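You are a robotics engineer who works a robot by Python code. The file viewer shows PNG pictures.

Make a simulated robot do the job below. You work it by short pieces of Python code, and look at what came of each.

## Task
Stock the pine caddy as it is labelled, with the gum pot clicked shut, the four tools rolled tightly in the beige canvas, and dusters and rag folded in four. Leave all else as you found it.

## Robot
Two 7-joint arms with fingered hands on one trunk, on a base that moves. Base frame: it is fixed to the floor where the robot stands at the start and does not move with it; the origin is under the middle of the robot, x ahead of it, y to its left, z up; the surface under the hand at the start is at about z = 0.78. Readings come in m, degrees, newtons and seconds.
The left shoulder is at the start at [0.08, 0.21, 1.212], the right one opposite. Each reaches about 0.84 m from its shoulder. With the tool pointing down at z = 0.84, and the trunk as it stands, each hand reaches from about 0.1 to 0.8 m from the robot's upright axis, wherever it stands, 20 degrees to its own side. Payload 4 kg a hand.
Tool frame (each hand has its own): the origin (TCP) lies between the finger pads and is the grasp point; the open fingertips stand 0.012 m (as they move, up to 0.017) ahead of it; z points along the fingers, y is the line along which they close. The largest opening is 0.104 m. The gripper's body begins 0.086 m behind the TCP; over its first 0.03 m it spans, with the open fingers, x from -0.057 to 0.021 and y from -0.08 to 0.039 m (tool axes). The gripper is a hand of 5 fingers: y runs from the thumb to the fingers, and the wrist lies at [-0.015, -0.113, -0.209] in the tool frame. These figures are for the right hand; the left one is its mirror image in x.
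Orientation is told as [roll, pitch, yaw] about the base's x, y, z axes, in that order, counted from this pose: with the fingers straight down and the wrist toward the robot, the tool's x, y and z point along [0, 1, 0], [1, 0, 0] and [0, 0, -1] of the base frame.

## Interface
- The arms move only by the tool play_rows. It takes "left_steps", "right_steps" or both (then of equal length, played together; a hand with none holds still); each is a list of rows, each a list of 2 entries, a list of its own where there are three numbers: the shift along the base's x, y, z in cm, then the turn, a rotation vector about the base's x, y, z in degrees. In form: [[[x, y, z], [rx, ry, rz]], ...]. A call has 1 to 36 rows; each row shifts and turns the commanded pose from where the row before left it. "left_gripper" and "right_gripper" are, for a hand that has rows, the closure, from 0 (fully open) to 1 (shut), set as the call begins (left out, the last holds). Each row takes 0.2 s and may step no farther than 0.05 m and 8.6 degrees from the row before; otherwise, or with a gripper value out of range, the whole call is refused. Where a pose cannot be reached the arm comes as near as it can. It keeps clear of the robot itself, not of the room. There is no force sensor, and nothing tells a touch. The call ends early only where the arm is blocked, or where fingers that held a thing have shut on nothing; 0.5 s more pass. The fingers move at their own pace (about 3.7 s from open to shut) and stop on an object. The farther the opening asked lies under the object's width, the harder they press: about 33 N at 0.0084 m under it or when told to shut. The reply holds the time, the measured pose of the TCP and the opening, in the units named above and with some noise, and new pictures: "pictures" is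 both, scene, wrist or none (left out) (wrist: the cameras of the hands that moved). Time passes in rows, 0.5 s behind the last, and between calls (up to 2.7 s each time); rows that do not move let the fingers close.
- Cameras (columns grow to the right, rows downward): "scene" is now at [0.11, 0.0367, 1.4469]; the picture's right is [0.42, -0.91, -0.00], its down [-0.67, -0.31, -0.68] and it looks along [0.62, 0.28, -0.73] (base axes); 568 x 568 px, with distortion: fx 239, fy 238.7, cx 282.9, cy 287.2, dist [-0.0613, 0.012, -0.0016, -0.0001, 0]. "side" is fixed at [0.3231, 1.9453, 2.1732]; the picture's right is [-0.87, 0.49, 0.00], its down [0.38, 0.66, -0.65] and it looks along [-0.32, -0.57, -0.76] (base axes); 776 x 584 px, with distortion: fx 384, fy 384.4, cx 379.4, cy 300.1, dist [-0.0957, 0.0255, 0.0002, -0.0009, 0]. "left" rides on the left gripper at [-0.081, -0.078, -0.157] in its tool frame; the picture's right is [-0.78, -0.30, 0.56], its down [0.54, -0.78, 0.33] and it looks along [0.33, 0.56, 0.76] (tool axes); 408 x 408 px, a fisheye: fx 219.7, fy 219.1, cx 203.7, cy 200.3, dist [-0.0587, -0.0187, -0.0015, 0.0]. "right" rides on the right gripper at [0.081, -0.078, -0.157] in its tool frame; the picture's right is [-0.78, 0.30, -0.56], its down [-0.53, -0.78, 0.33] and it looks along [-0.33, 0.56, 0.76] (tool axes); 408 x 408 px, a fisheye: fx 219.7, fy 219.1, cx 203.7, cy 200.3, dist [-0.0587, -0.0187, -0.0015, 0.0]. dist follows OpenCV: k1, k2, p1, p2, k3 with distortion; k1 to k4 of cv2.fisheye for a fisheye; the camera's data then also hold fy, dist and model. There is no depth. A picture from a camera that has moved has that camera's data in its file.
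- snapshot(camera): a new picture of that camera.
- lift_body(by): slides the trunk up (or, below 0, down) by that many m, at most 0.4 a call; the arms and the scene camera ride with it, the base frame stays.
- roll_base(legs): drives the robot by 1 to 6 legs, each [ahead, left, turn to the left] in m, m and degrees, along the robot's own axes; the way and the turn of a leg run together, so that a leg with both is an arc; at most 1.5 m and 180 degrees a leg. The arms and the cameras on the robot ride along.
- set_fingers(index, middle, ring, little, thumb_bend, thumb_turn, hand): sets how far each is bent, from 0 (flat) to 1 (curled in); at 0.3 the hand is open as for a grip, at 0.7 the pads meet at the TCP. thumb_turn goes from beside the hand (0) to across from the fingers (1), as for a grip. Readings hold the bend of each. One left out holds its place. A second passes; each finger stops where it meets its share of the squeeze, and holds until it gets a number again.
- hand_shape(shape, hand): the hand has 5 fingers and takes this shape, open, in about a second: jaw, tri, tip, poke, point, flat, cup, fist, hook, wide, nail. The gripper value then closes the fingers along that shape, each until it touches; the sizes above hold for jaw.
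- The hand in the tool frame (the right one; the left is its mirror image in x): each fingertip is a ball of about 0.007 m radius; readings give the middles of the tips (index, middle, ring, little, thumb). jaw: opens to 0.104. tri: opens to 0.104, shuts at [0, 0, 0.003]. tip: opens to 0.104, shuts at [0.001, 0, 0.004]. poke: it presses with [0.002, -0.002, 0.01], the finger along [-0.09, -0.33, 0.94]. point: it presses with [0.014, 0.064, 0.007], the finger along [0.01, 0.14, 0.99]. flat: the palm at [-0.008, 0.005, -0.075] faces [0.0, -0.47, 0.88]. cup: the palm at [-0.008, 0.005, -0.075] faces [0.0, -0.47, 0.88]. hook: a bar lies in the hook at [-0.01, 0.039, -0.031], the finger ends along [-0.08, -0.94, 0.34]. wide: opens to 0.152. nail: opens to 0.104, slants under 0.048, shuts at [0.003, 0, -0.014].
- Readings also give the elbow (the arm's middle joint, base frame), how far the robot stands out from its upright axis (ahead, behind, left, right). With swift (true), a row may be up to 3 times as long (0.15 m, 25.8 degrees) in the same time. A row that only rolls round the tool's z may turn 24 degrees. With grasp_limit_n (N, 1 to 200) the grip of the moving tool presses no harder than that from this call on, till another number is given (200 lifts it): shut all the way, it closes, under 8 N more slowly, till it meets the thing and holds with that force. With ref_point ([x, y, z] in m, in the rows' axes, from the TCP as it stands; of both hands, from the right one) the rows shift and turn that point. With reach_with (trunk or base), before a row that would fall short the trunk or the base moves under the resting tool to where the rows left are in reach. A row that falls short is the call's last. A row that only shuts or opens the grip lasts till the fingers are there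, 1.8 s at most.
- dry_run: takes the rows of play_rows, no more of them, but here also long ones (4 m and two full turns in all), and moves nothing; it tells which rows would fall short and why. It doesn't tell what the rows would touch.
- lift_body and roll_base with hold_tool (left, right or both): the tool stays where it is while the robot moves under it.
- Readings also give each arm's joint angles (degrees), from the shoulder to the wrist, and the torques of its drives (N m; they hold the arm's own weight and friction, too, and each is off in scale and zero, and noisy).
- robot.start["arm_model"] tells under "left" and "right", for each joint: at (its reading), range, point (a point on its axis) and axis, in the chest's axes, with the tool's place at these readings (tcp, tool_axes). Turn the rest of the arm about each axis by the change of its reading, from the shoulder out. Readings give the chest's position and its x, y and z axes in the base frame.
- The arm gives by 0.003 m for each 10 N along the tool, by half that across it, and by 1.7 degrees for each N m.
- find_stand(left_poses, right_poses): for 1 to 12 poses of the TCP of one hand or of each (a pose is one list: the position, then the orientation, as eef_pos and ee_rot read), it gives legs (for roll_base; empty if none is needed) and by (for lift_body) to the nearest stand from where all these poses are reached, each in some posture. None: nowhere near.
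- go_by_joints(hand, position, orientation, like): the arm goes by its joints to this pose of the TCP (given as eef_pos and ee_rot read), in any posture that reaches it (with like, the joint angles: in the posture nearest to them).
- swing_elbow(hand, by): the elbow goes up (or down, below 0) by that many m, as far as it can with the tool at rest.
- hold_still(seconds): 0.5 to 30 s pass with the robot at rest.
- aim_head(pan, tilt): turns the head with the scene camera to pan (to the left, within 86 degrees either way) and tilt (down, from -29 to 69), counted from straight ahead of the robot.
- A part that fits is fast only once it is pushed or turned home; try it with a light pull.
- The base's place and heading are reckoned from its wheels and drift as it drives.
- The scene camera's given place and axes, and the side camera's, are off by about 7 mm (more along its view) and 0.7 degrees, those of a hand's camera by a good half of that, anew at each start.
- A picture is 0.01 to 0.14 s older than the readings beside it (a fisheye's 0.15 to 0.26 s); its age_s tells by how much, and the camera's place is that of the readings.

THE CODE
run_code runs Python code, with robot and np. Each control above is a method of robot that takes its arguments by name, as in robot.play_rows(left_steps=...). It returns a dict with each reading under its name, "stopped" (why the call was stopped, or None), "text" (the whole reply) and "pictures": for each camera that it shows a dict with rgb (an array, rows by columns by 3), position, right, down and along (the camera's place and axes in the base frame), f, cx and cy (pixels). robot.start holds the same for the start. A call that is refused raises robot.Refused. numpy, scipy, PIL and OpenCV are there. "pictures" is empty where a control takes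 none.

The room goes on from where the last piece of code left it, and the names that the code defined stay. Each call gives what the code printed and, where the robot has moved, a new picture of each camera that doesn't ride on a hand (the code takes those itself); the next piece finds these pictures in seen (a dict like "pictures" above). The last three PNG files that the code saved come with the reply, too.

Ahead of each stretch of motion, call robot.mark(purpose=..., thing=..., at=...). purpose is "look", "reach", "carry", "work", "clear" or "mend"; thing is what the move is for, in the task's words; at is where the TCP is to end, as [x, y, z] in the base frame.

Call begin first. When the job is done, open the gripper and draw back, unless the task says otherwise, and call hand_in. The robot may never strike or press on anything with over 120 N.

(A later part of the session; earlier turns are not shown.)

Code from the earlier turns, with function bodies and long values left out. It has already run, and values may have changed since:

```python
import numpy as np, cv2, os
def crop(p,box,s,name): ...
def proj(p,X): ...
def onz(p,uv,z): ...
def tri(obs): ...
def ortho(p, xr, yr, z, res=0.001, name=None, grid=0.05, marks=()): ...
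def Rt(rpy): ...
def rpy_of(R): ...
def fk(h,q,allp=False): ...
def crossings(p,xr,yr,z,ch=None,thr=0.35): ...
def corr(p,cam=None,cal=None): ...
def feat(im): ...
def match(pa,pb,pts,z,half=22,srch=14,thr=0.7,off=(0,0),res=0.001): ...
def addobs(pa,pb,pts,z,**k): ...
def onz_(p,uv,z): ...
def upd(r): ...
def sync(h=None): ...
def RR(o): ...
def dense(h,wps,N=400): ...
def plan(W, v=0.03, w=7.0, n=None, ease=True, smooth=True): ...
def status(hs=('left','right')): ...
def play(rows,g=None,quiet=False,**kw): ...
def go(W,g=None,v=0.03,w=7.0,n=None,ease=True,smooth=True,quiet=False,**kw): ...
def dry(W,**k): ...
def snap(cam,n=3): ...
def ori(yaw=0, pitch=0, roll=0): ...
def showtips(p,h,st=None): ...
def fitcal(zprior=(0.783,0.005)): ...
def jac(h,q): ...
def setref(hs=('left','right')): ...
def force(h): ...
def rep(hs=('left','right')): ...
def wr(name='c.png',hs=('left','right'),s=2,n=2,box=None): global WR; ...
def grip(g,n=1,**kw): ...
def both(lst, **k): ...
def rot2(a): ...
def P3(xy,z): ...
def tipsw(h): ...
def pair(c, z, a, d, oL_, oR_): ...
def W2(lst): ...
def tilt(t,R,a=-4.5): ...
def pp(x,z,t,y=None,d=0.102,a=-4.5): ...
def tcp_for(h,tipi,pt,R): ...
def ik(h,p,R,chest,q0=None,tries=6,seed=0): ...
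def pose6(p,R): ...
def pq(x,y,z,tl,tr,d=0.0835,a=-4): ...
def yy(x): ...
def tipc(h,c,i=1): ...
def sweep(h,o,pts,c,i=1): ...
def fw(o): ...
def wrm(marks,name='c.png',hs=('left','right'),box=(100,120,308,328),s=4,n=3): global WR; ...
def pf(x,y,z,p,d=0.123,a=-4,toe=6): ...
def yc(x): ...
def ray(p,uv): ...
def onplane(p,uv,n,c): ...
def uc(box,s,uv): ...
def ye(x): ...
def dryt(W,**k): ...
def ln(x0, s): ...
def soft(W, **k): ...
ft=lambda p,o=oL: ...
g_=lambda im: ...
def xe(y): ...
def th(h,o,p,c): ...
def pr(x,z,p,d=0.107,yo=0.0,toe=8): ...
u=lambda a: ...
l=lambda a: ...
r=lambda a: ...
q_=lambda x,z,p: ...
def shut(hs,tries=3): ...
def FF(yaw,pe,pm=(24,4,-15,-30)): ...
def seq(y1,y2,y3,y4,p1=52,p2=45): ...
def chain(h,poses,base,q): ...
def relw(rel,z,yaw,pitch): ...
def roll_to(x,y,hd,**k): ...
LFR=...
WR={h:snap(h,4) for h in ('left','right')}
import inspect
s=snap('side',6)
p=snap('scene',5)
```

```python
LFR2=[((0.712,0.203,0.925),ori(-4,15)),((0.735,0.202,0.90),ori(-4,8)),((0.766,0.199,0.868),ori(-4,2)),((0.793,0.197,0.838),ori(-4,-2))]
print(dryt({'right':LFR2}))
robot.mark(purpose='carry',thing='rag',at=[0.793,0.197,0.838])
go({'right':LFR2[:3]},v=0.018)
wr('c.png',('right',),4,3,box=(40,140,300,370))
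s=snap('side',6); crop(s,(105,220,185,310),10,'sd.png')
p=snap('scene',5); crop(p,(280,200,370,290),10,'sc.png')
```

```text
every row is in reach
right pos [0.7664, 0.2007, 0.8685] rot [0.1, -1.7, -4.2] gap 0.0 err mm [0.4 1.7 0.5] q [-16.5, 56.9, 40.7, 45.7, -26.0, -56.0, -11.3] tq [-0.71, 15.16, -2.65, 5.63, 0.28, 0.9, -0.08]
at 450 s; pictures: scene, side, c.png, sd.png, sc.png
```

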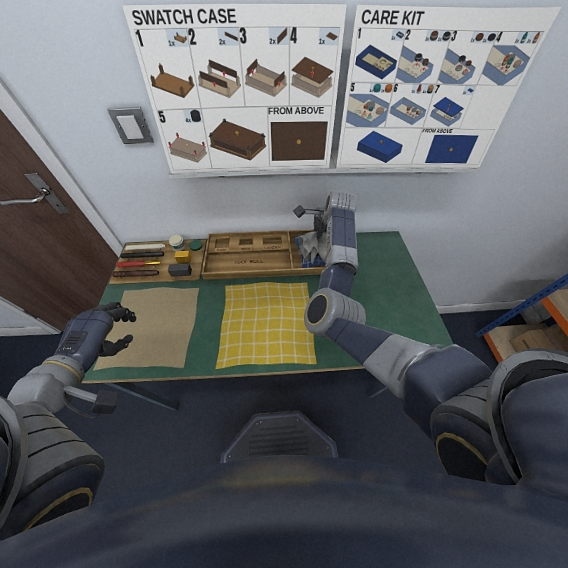

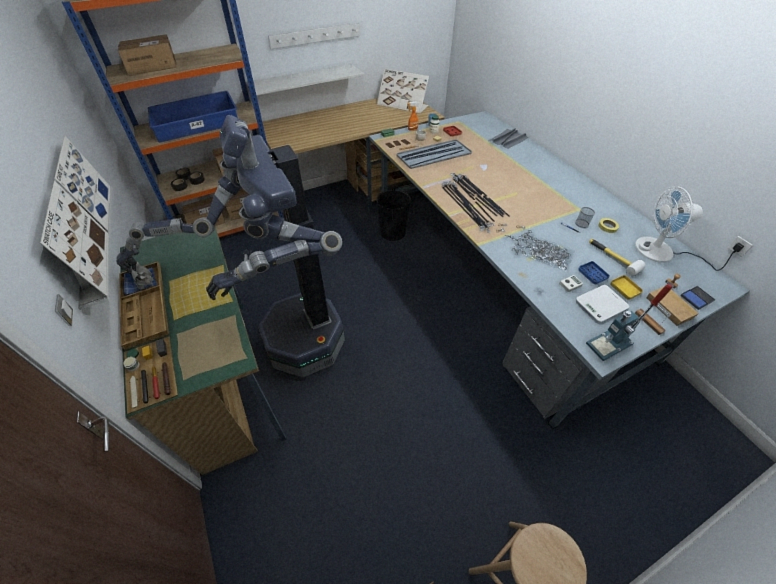

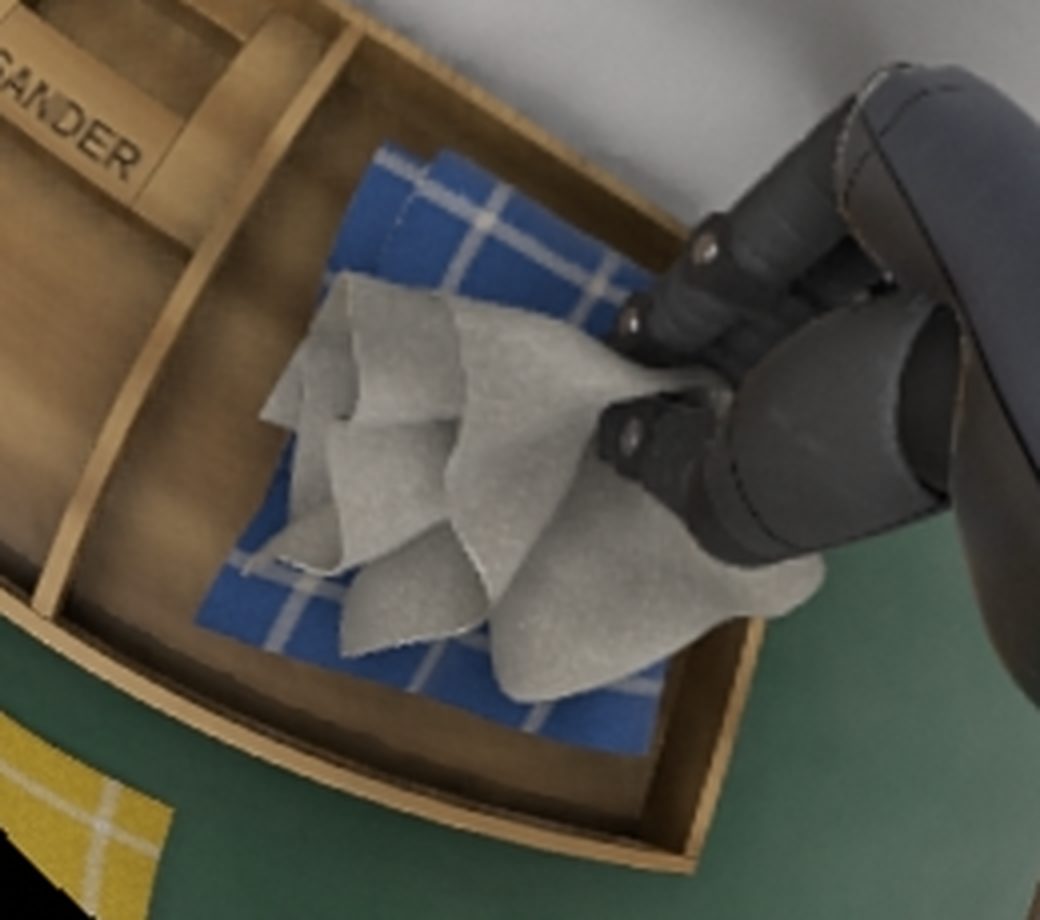

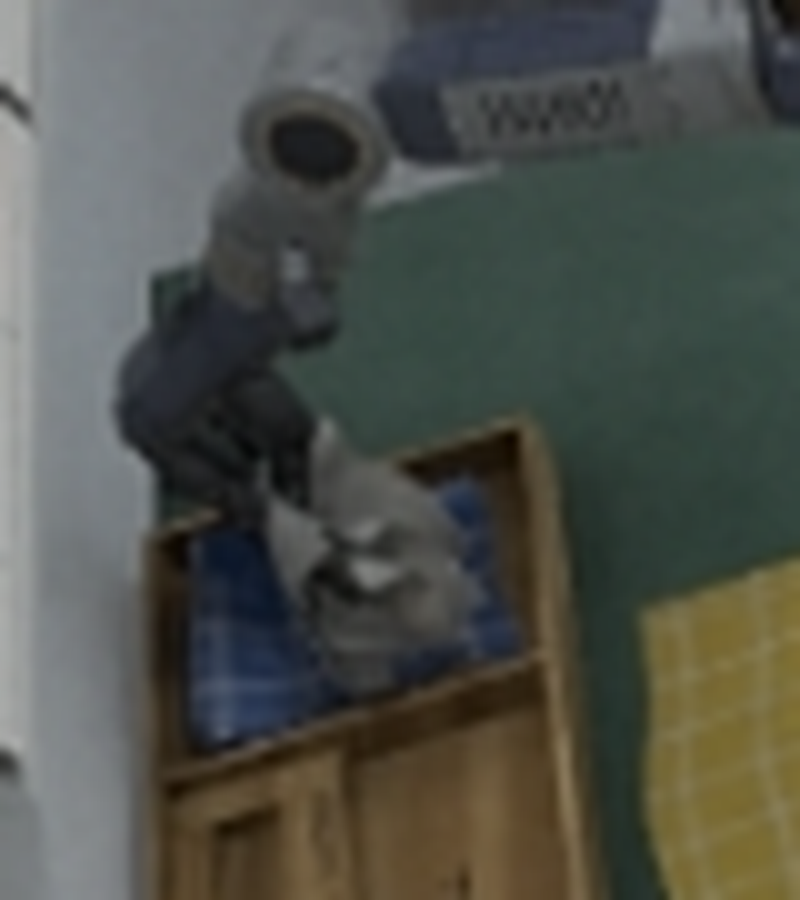

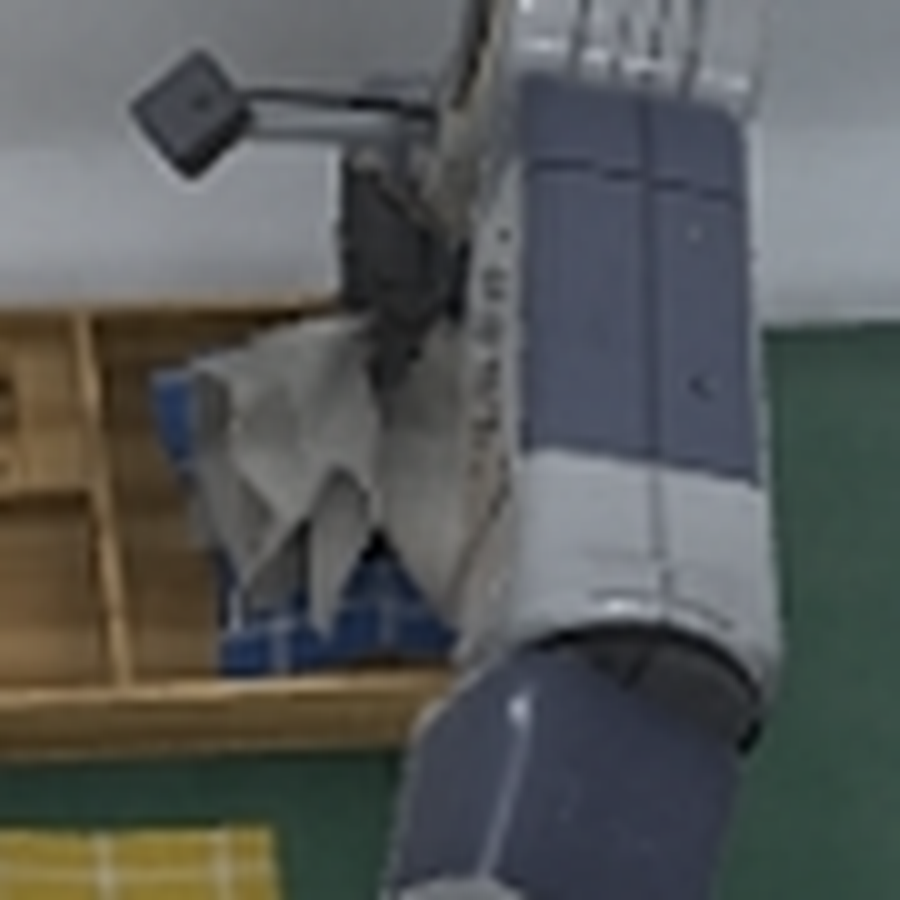

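```python
W={'right':[((0.785,0.198,0.853),ori(-4,0)),((0.80,0.196,0.838),ori(-4,-1))]}
print(dryt(W))
go(W,v=0.015)
wr('c.png',('right',),4,3,box=(40,140,300,370))
s=snap('side',6); crop(s,(105,230,185,310),10,'sd.png')
p=snap('scene',5); crop(p,(280,210,350,290),10,'sc.png')
```

```text
every row is in reach
right pos [0.8007, 0.1973, 0.8384] rot [0.1, 1.3, -3.9] gap 0.0 err mm [0.7 1.3 0.4] q [-6.3, 67.2, 37.2, 17.0, -32.1, -45.2, -3.4] tq [-0.03, 16.82, -1.22, 5.11, 0.16, 0.78, -0.09]
at 452 s; pictures: scene, side, c.png, sd.png, sc.png
```

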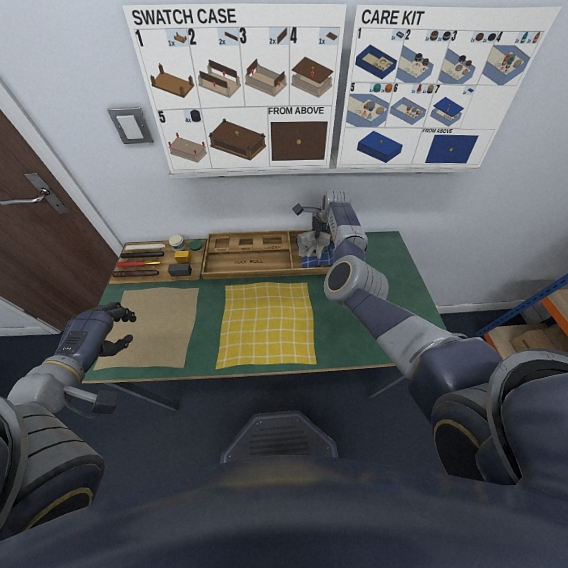

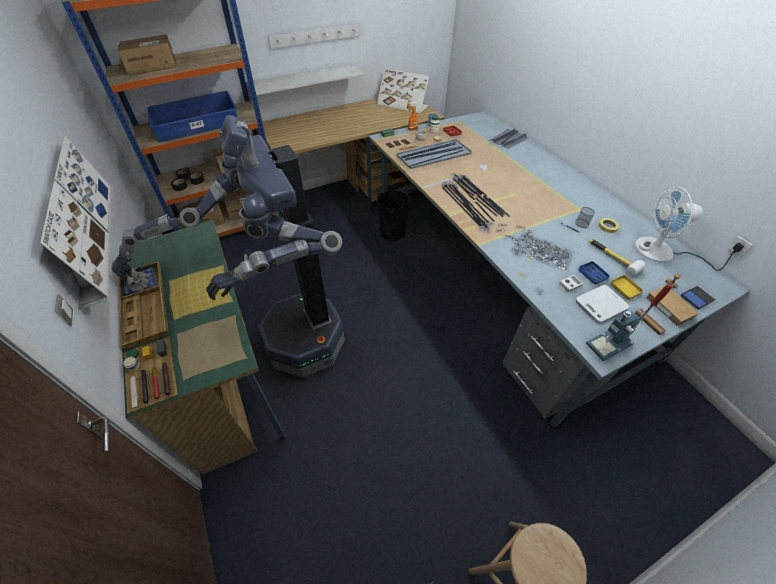

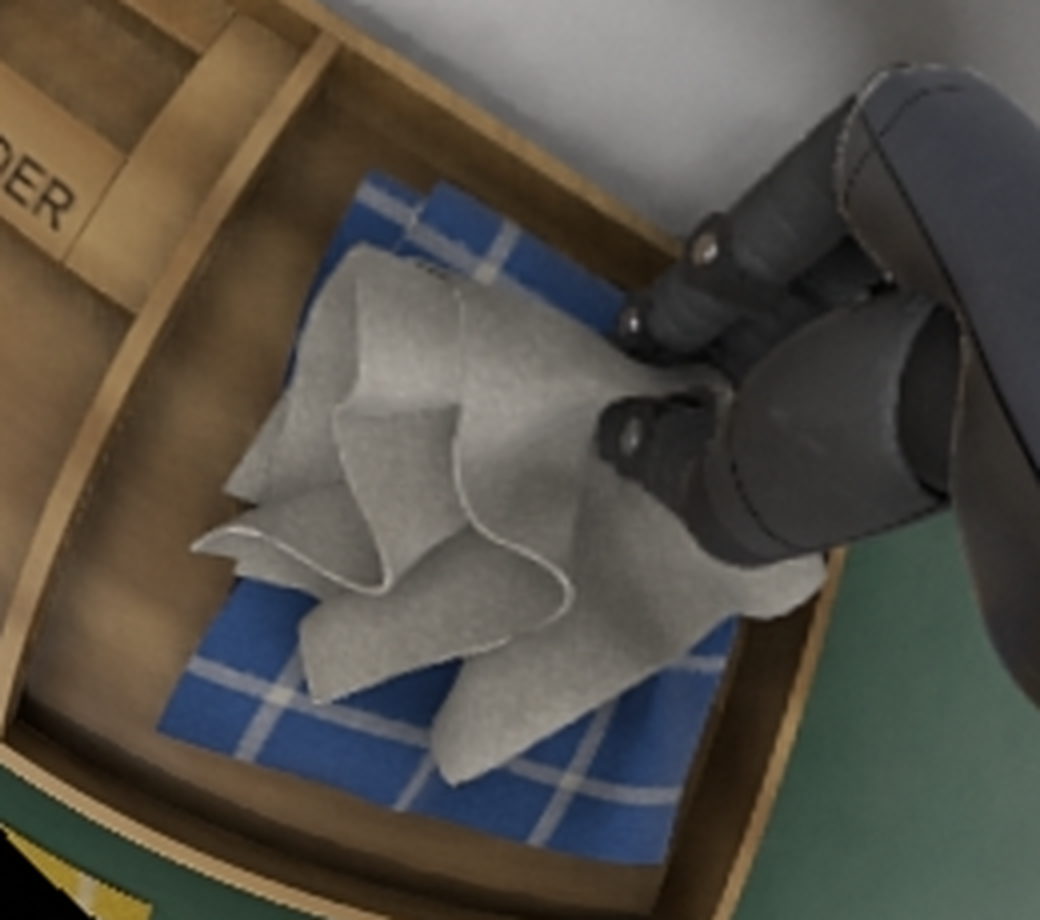

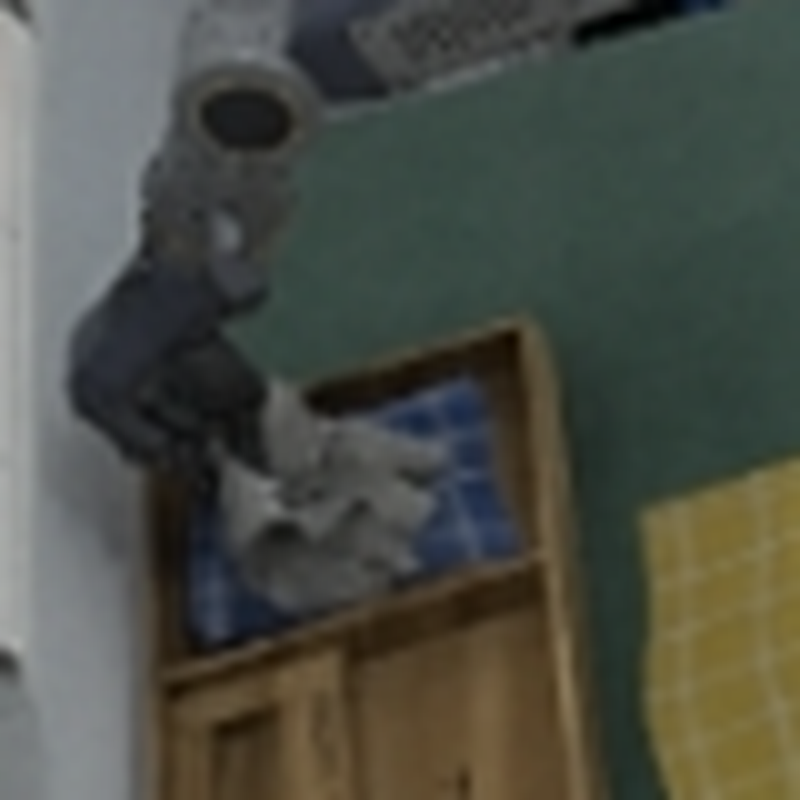

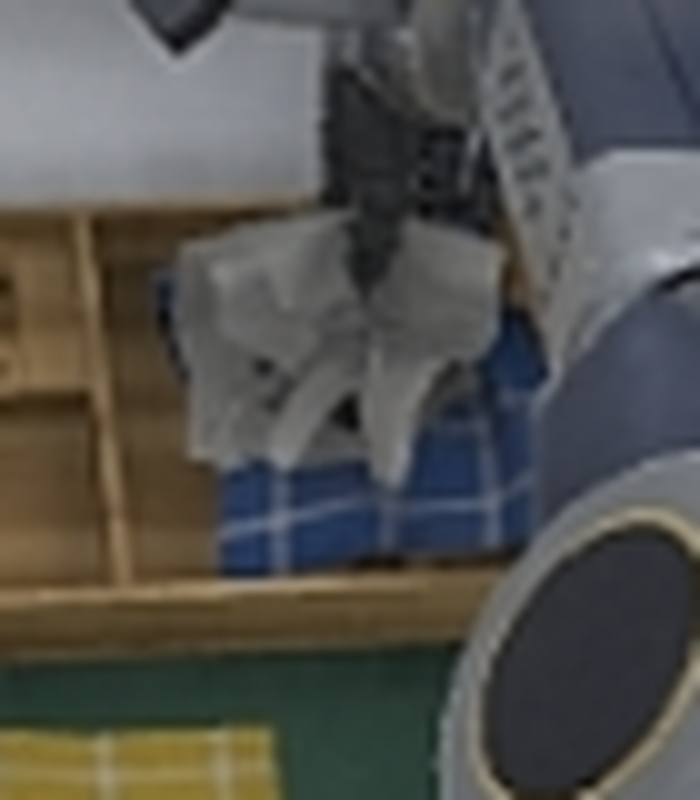

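```python
robot.mark(purpose='clear',thing='rag',at=[0.77,0.20,0.90])
W={'right':[((0.812,0.195,0.838),ori(-4,11)),((0.818,0.195,0.853),ori(-4,19)),((0.805,0.196,0.885),ori(-4,20)),((0.775,0.198,0.90),ori(-4,20))]}
print(dryt(W))
try: grip({'right':0.78})
except RuntimeError: pass
go(W,v=0.018)
wr('c.png',('right',),4,3,box=(40,140,300,370))
s=snap('side',6); crop(s,(105,230,185,310),10,'sd.png')
p=snap('scene',5); crop(p,(280,210,350,290),10,'sc.png')
```

```text
every row is in reach
right pos [0.7747, 0.1998, 0.9011] rot [0.0, -19.8, -3.9] gap 0.0234 err mm [-0.3  1.8  1.1] q [-23.2, 47.3, 43.1, 61.9, -14.9, -43.7, -18.4] tq [0.34, 14.73, -3.17, 5.35, 0.17, 1.05, -0.07]
at 455 s; pictures: scene, side, c.png, sd.png, sc.png
```

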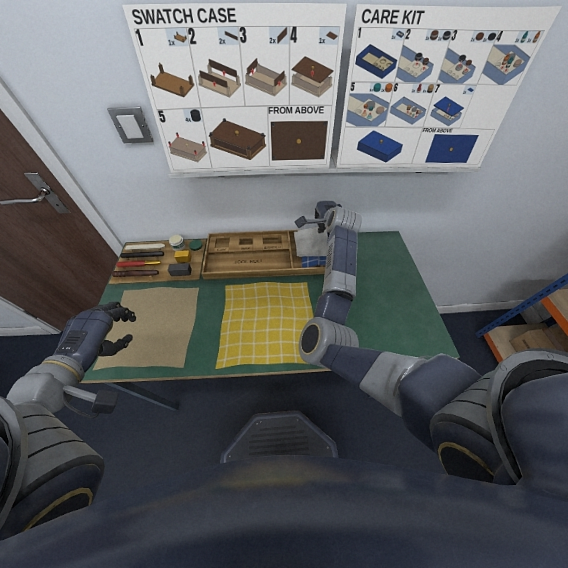

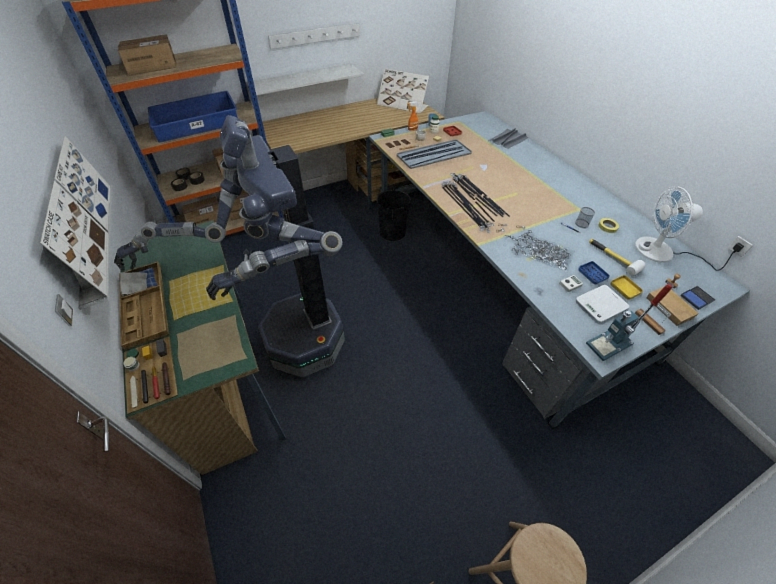

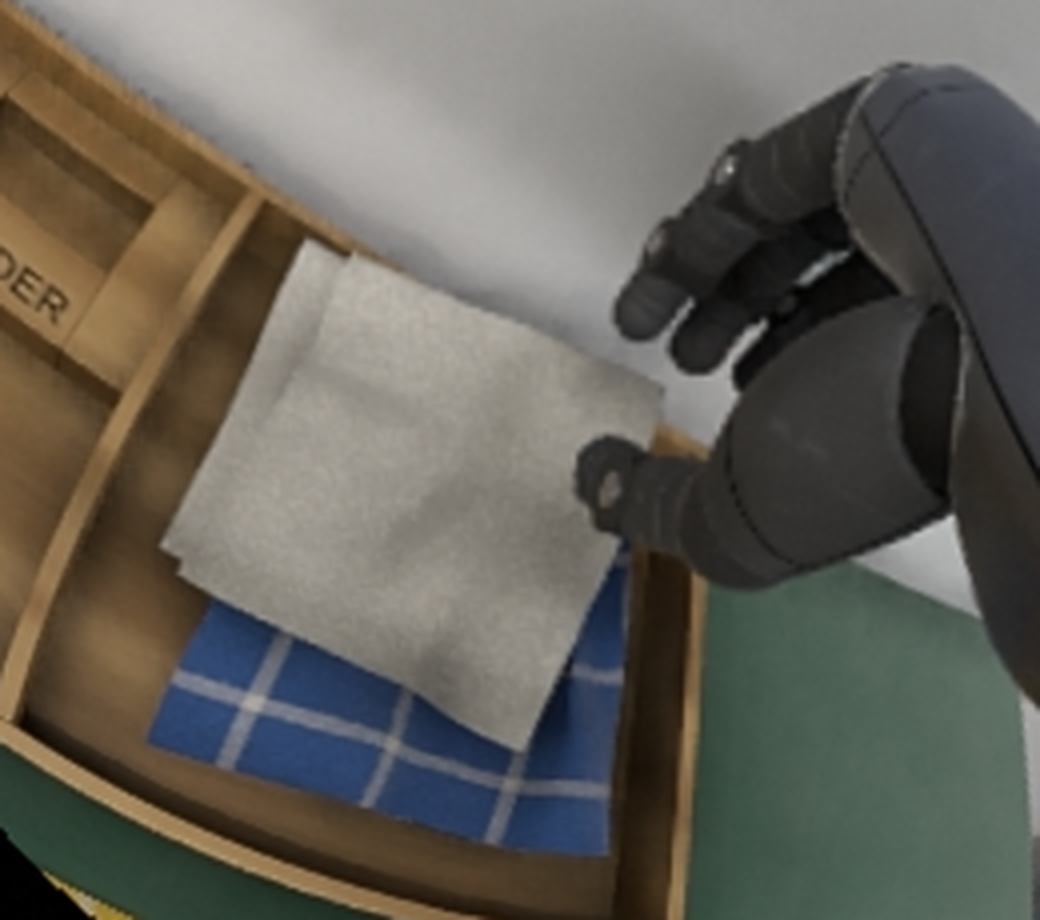

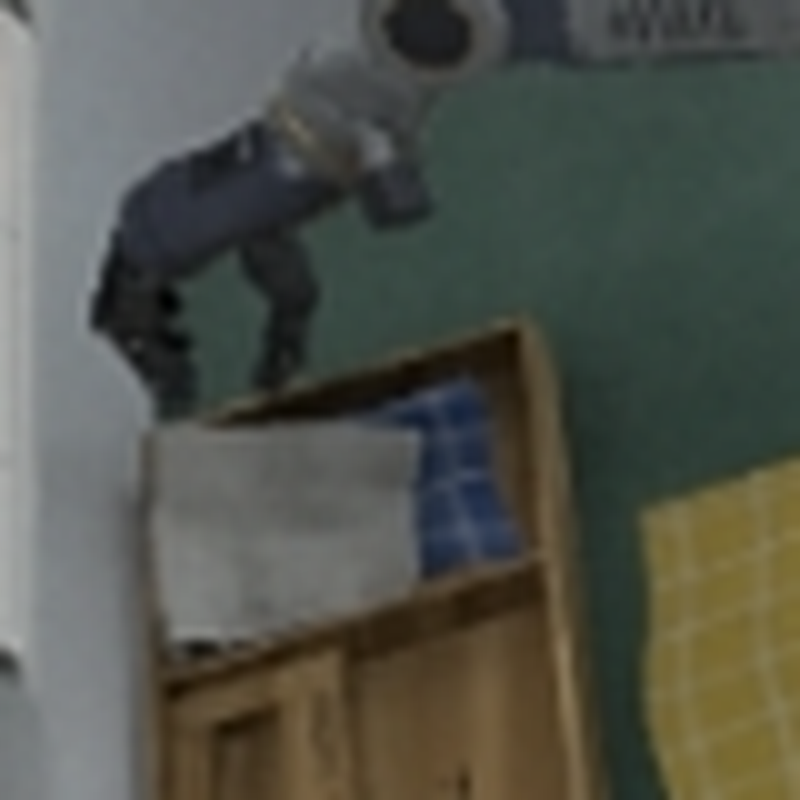

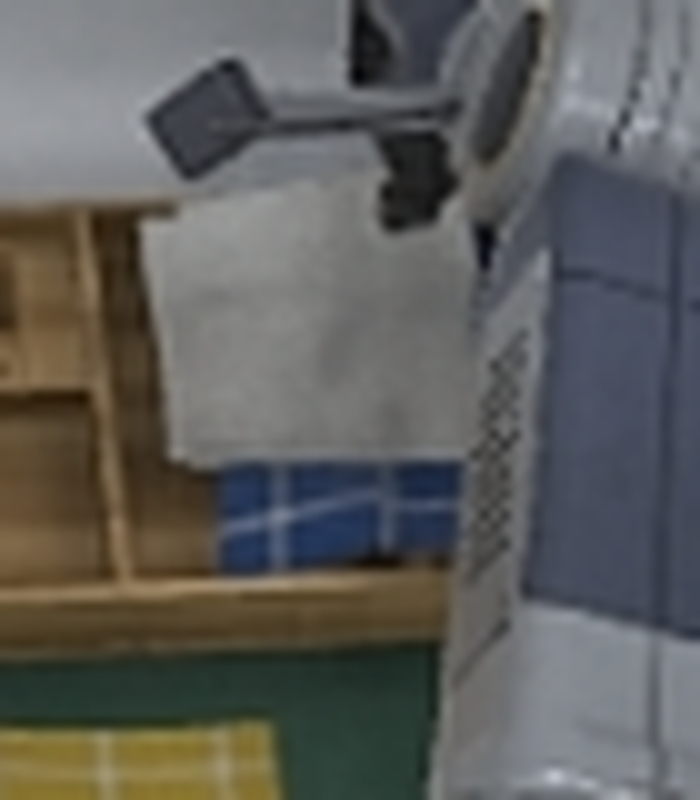

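```python
w=WR['right']
bw=(40,140,300,370); bs=(105,230,185,310); bp=(280,210,350,290)
def T(*obs):
    return tri([o[0] for o in obs],[o[1] for o in obs])
try:
    for nm,a,b,c in [('NL',(165,545),(172,458),None),('FL',(305,240),(140,222),(170,640)),('FL2',(355,255),(180,208),None),('FR',(665,390),None,(155,430)),('NR',(525,748),None,(420,432))]:
        obs=[(w,uc(bw,4,a))]
        if b: obs.append((p,uc(bp,10,b)))
        if c: obs.append((s,uc(bs,10,c)))
        print(nm,tri(obs))
except Exception as e: print(e)
```

```text
NL (array([0.7347, 0.2784, 0.8013]), [array([-0.2, -0.2]), array([0.1, 0. ])])
FL (array([0.8415, 0.275 , 0.8213]), [array([ 1. , -1.2]), array([ 0.2, -0.5]), array([0.9, 0.4])])
FL2 (array([0.8455, 0.2591, 0.8202]), [array([-0.3, -0.4]), array([0.2, 0.1])])
FR (array([0.8239, 0.1599, 0.8584]), [array([ 1.7, -1. ]), array([0.4, 0.3])])
NR (array([0.714 , 0.1699, 0.8124]), [array([ 0.2, -0.7]), array([ 0.2, -0. ])])
at 455 s; pictures: none, as the robot has not moved
```

```python
l=snap('left',6); print(l['position'],proj(l,np.array([0.83,0.16,0.83])))
uv=proj(l,np.array([0.79,0.2,0.82])).astype(int)
bl=(max(0,uv[0]-40),max(0,uv[1]-40),uv[0]+40,uv[1]+40); print(bl)
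crop(l,bl,10,'l.png')
w=snap('right',6); bw2=(100,180,230,300); crop(w,bw2,8,'c.png')
s=snap('side',10); bs2=(110,255,165,305); crop(s,bs2,16,'sd.png')
for z in [0.81,0.82,0.83,0.84,0.85,0.86]:
    print(z,onz(w,uc(bw,4,(665,390)),z),onz(s,uc(bs,10,(155,430)),z))
```

```text
[0.24888489 0.63918073 1.08246509] [345.77113289  91.67852485]
(np.int64(308), np.int64(59), np.int64(388), np.int64(139))
0.81 [[0.8706 0.125  0.81  ]] [[0.8441 0.0904 0.81  ]]
0.82 [[0.8604 0.1328 0.82  ]] [[0.8403 0.104  0.82  ]]
0.83 [[0.8501 0.1405 0.83  ]] [[0.8365 0.1176 0.83  ]]
0.84 [[0.8399 0.1482 0.84  ]] [[0.8327 0.1312 0.84  ]]
0.85 [[0.8296 0.1559 0.85  ]] [[0.8288 0.1448 0.85  ]]
0.86 [[0.8194 0.1636 0.86  ]] [[0.825  0.1584 0.86  ]]
at 455 s; pictures: l.png, c.png, sd.png
```

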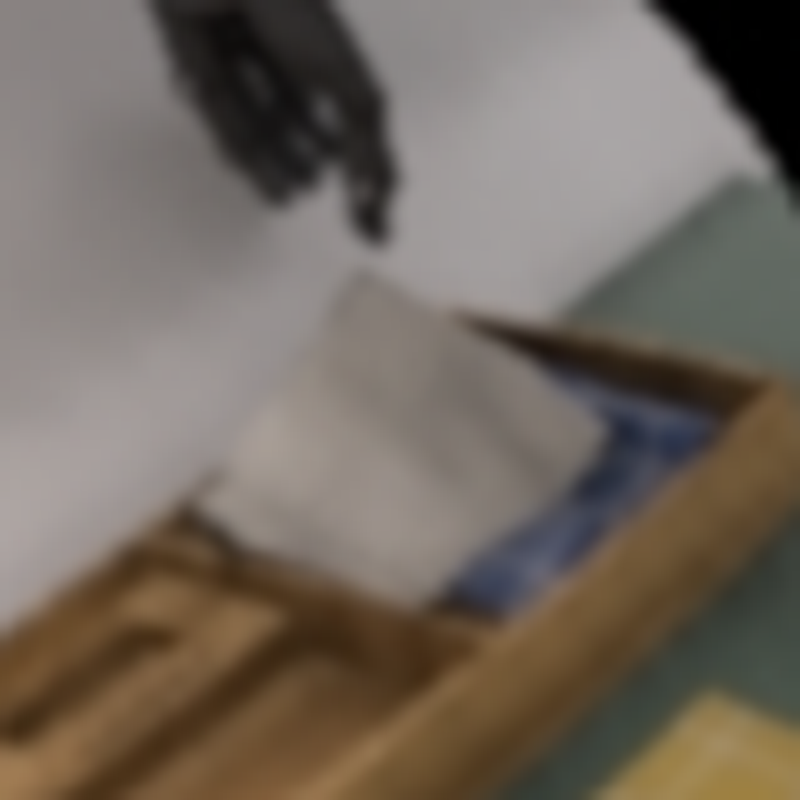

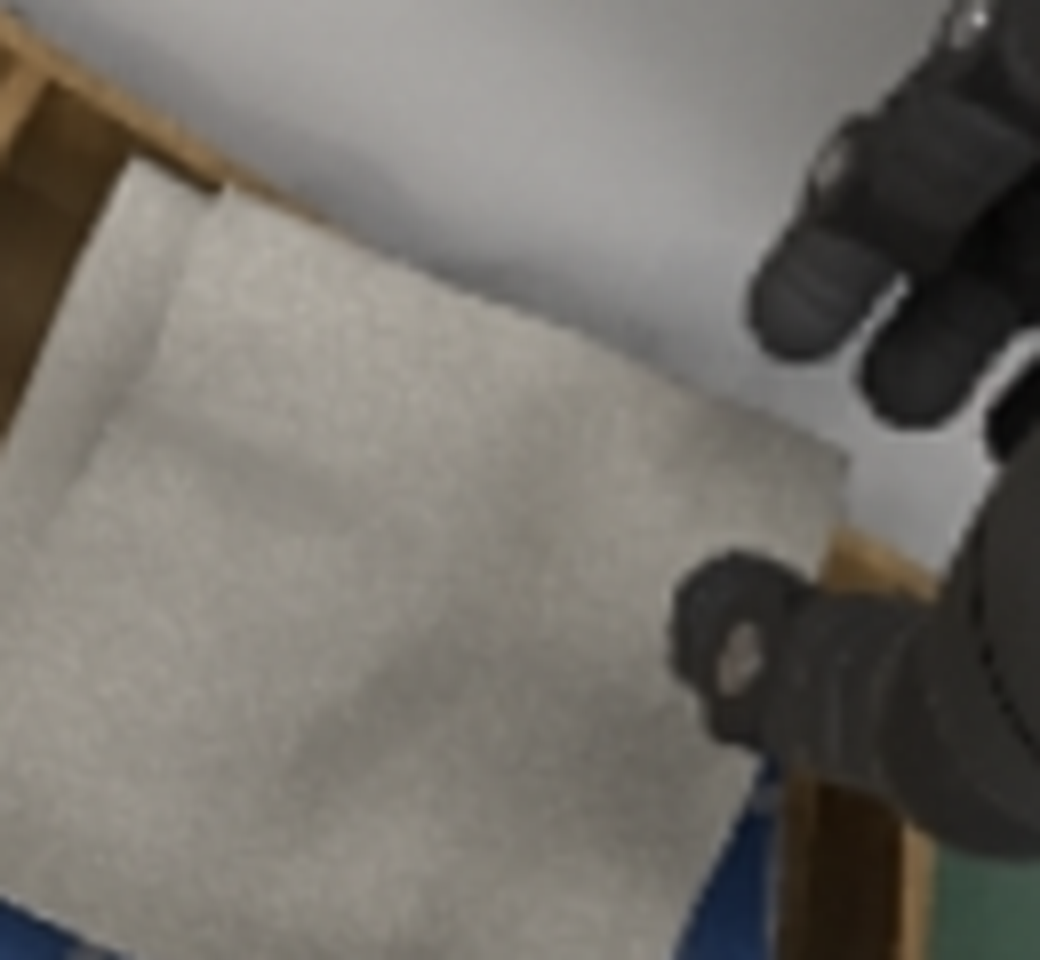

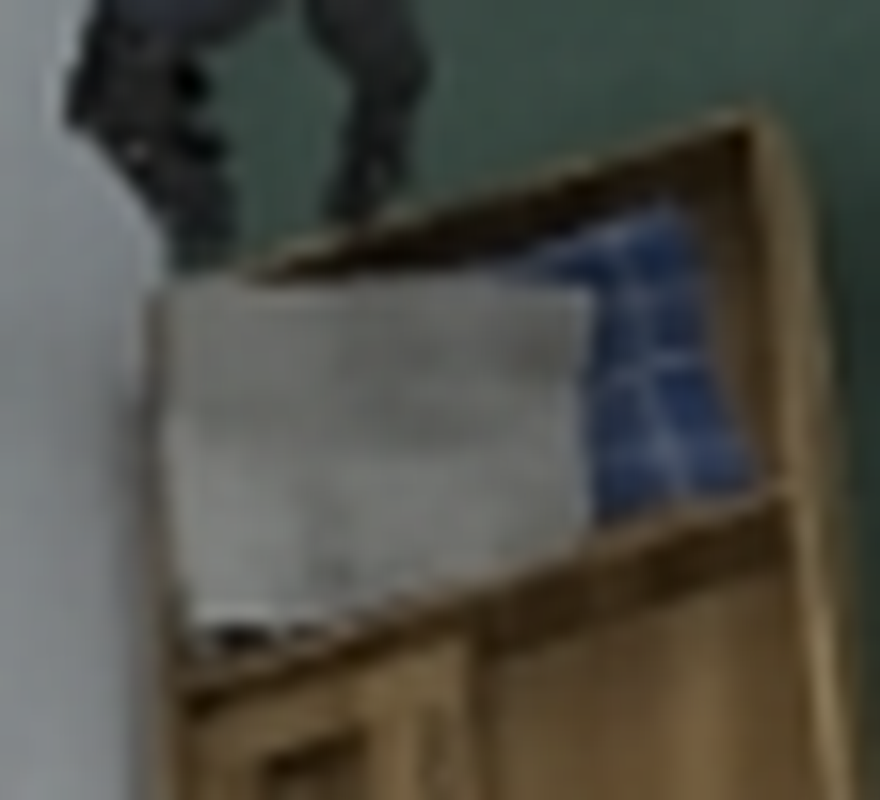

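```python
print('FR',tri([(w,uc(bw2,8,(850,460))),(l,uc(bl,10,(362,268))),(s,uc(bs2,16,(170,290)))]))
print('NR',tri([(WR['right'],uc(bw,4,(525,748))),(l,uc(bl,10,(610,430))),(s,uc(bs2,16,(592,290)))]))
print('FL',tri([(w,uc(bw2,8,(135,158))),(l,uc(bl,10,(195,500))),(s,uc(bs2,16,(195,650)))]))
print('rim back/div',onz(WR['right'],uc(bw,4,(255,192)),0.816),'back right',onz(WR['right'],uc(bw,4,(705,447)),0.816),onz(WR['right'],uc(bw,4,(657,425)),0.816))
print('blue near',onz(WR['right'],[uc(bw,4,(150,742)),uc(bw,4,(608,853))],0.797))
```

```text
FR (array([0.8249, 0.1583, 0.8559]), [array([ 1.5, -0. ]), array([-0.2, -0.2]), array([0.3, 0.4])])
NR (array([0.7147, 0.1678, 0.8096]), [array([ 0.5, -0.5]), array([-0. , -0.3]), array([0.3, 0.3])])
FL (array([0.8464, 0.2734, 0.8155]), [array([ 1.1, -0.2]), array([-0.3,  0.5]), array([ 0.2, -0.3])])
rim back/div [[0.8506 0.2973 0.816 ]] back right [[0.8469 0.1094 0.816 ]] [[0.846  0.1327 0.816 ]]
blue near [[0.6802 0.2676 0.797 ]
 [0.6869 0.1291 0.797 ]]
at 455 s; pictures: none, as the robot has not moved
```

```python
o=ori(-4,12)
pts=[(0.826,0.176,0.875),(0.822,0.176,0.845),(0.818,0.176,0.822),(0.803,0.177,0.819)]
W={'right':sweep('right',o,pts,0.78,1)}
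print([np.round(a,3) for a,b in W['right']]); print(dryt(W))
robot.mark(purpose='work',thing='rag',at=list(map(float,W['right'][-1][0])))
go(W,v=0.015)
wr('c0.png',('right',),4,2,box=(40,140,300,370))
W={'right':[(W['right'][-1][0]+np.array([-0.004,0,0.025]),o),((0.76,0.20,0.90),ori(-4,20))]}
robot.mark(purpose='clear',thing='rag',at=[0.76,0.20,0.90])
go(W,v=0.025)
wr('c.png',('right',),4,3,box=(40,140,300,370))
l=snap('left',6);crop(l,bl,10,'l.png')
```

```text
[array([0.807, 0.188, 0.875]), array([0.803, 0.188, 0.845]), array([0.799, 0.188, 0.822]), array([0.784, 0.189, 0.819])]
every row is in reach
right pos [0.7845, 0.1909, 0.8194] rot [-0.2, -12.0, -3.8] gap 0.0234 err mm [0.  1.6 0.4] q [-15.5, 50.6, 41.7, 42.1, -19.1, -37.0, -15.9] tq [-0.19, 14.73, -2.21, 5.59, 0.18, 0.89, -0.09]
right pos [0.7594, 0.2018, 0.9012] rot [0.2, -19.9, -3.9] gap 0.0234 err mm [-0.6  1.8  1.2] q [-25.1, 44.5, 43.3, 66.5, -13.6, -45.4, -18.1] tq [-0.18, 13.48, -3.13, 5.26, 0.2, 0.99, 0.01]
at 459 s; pictures: scene, side, c0.png, c.png, l.png
```

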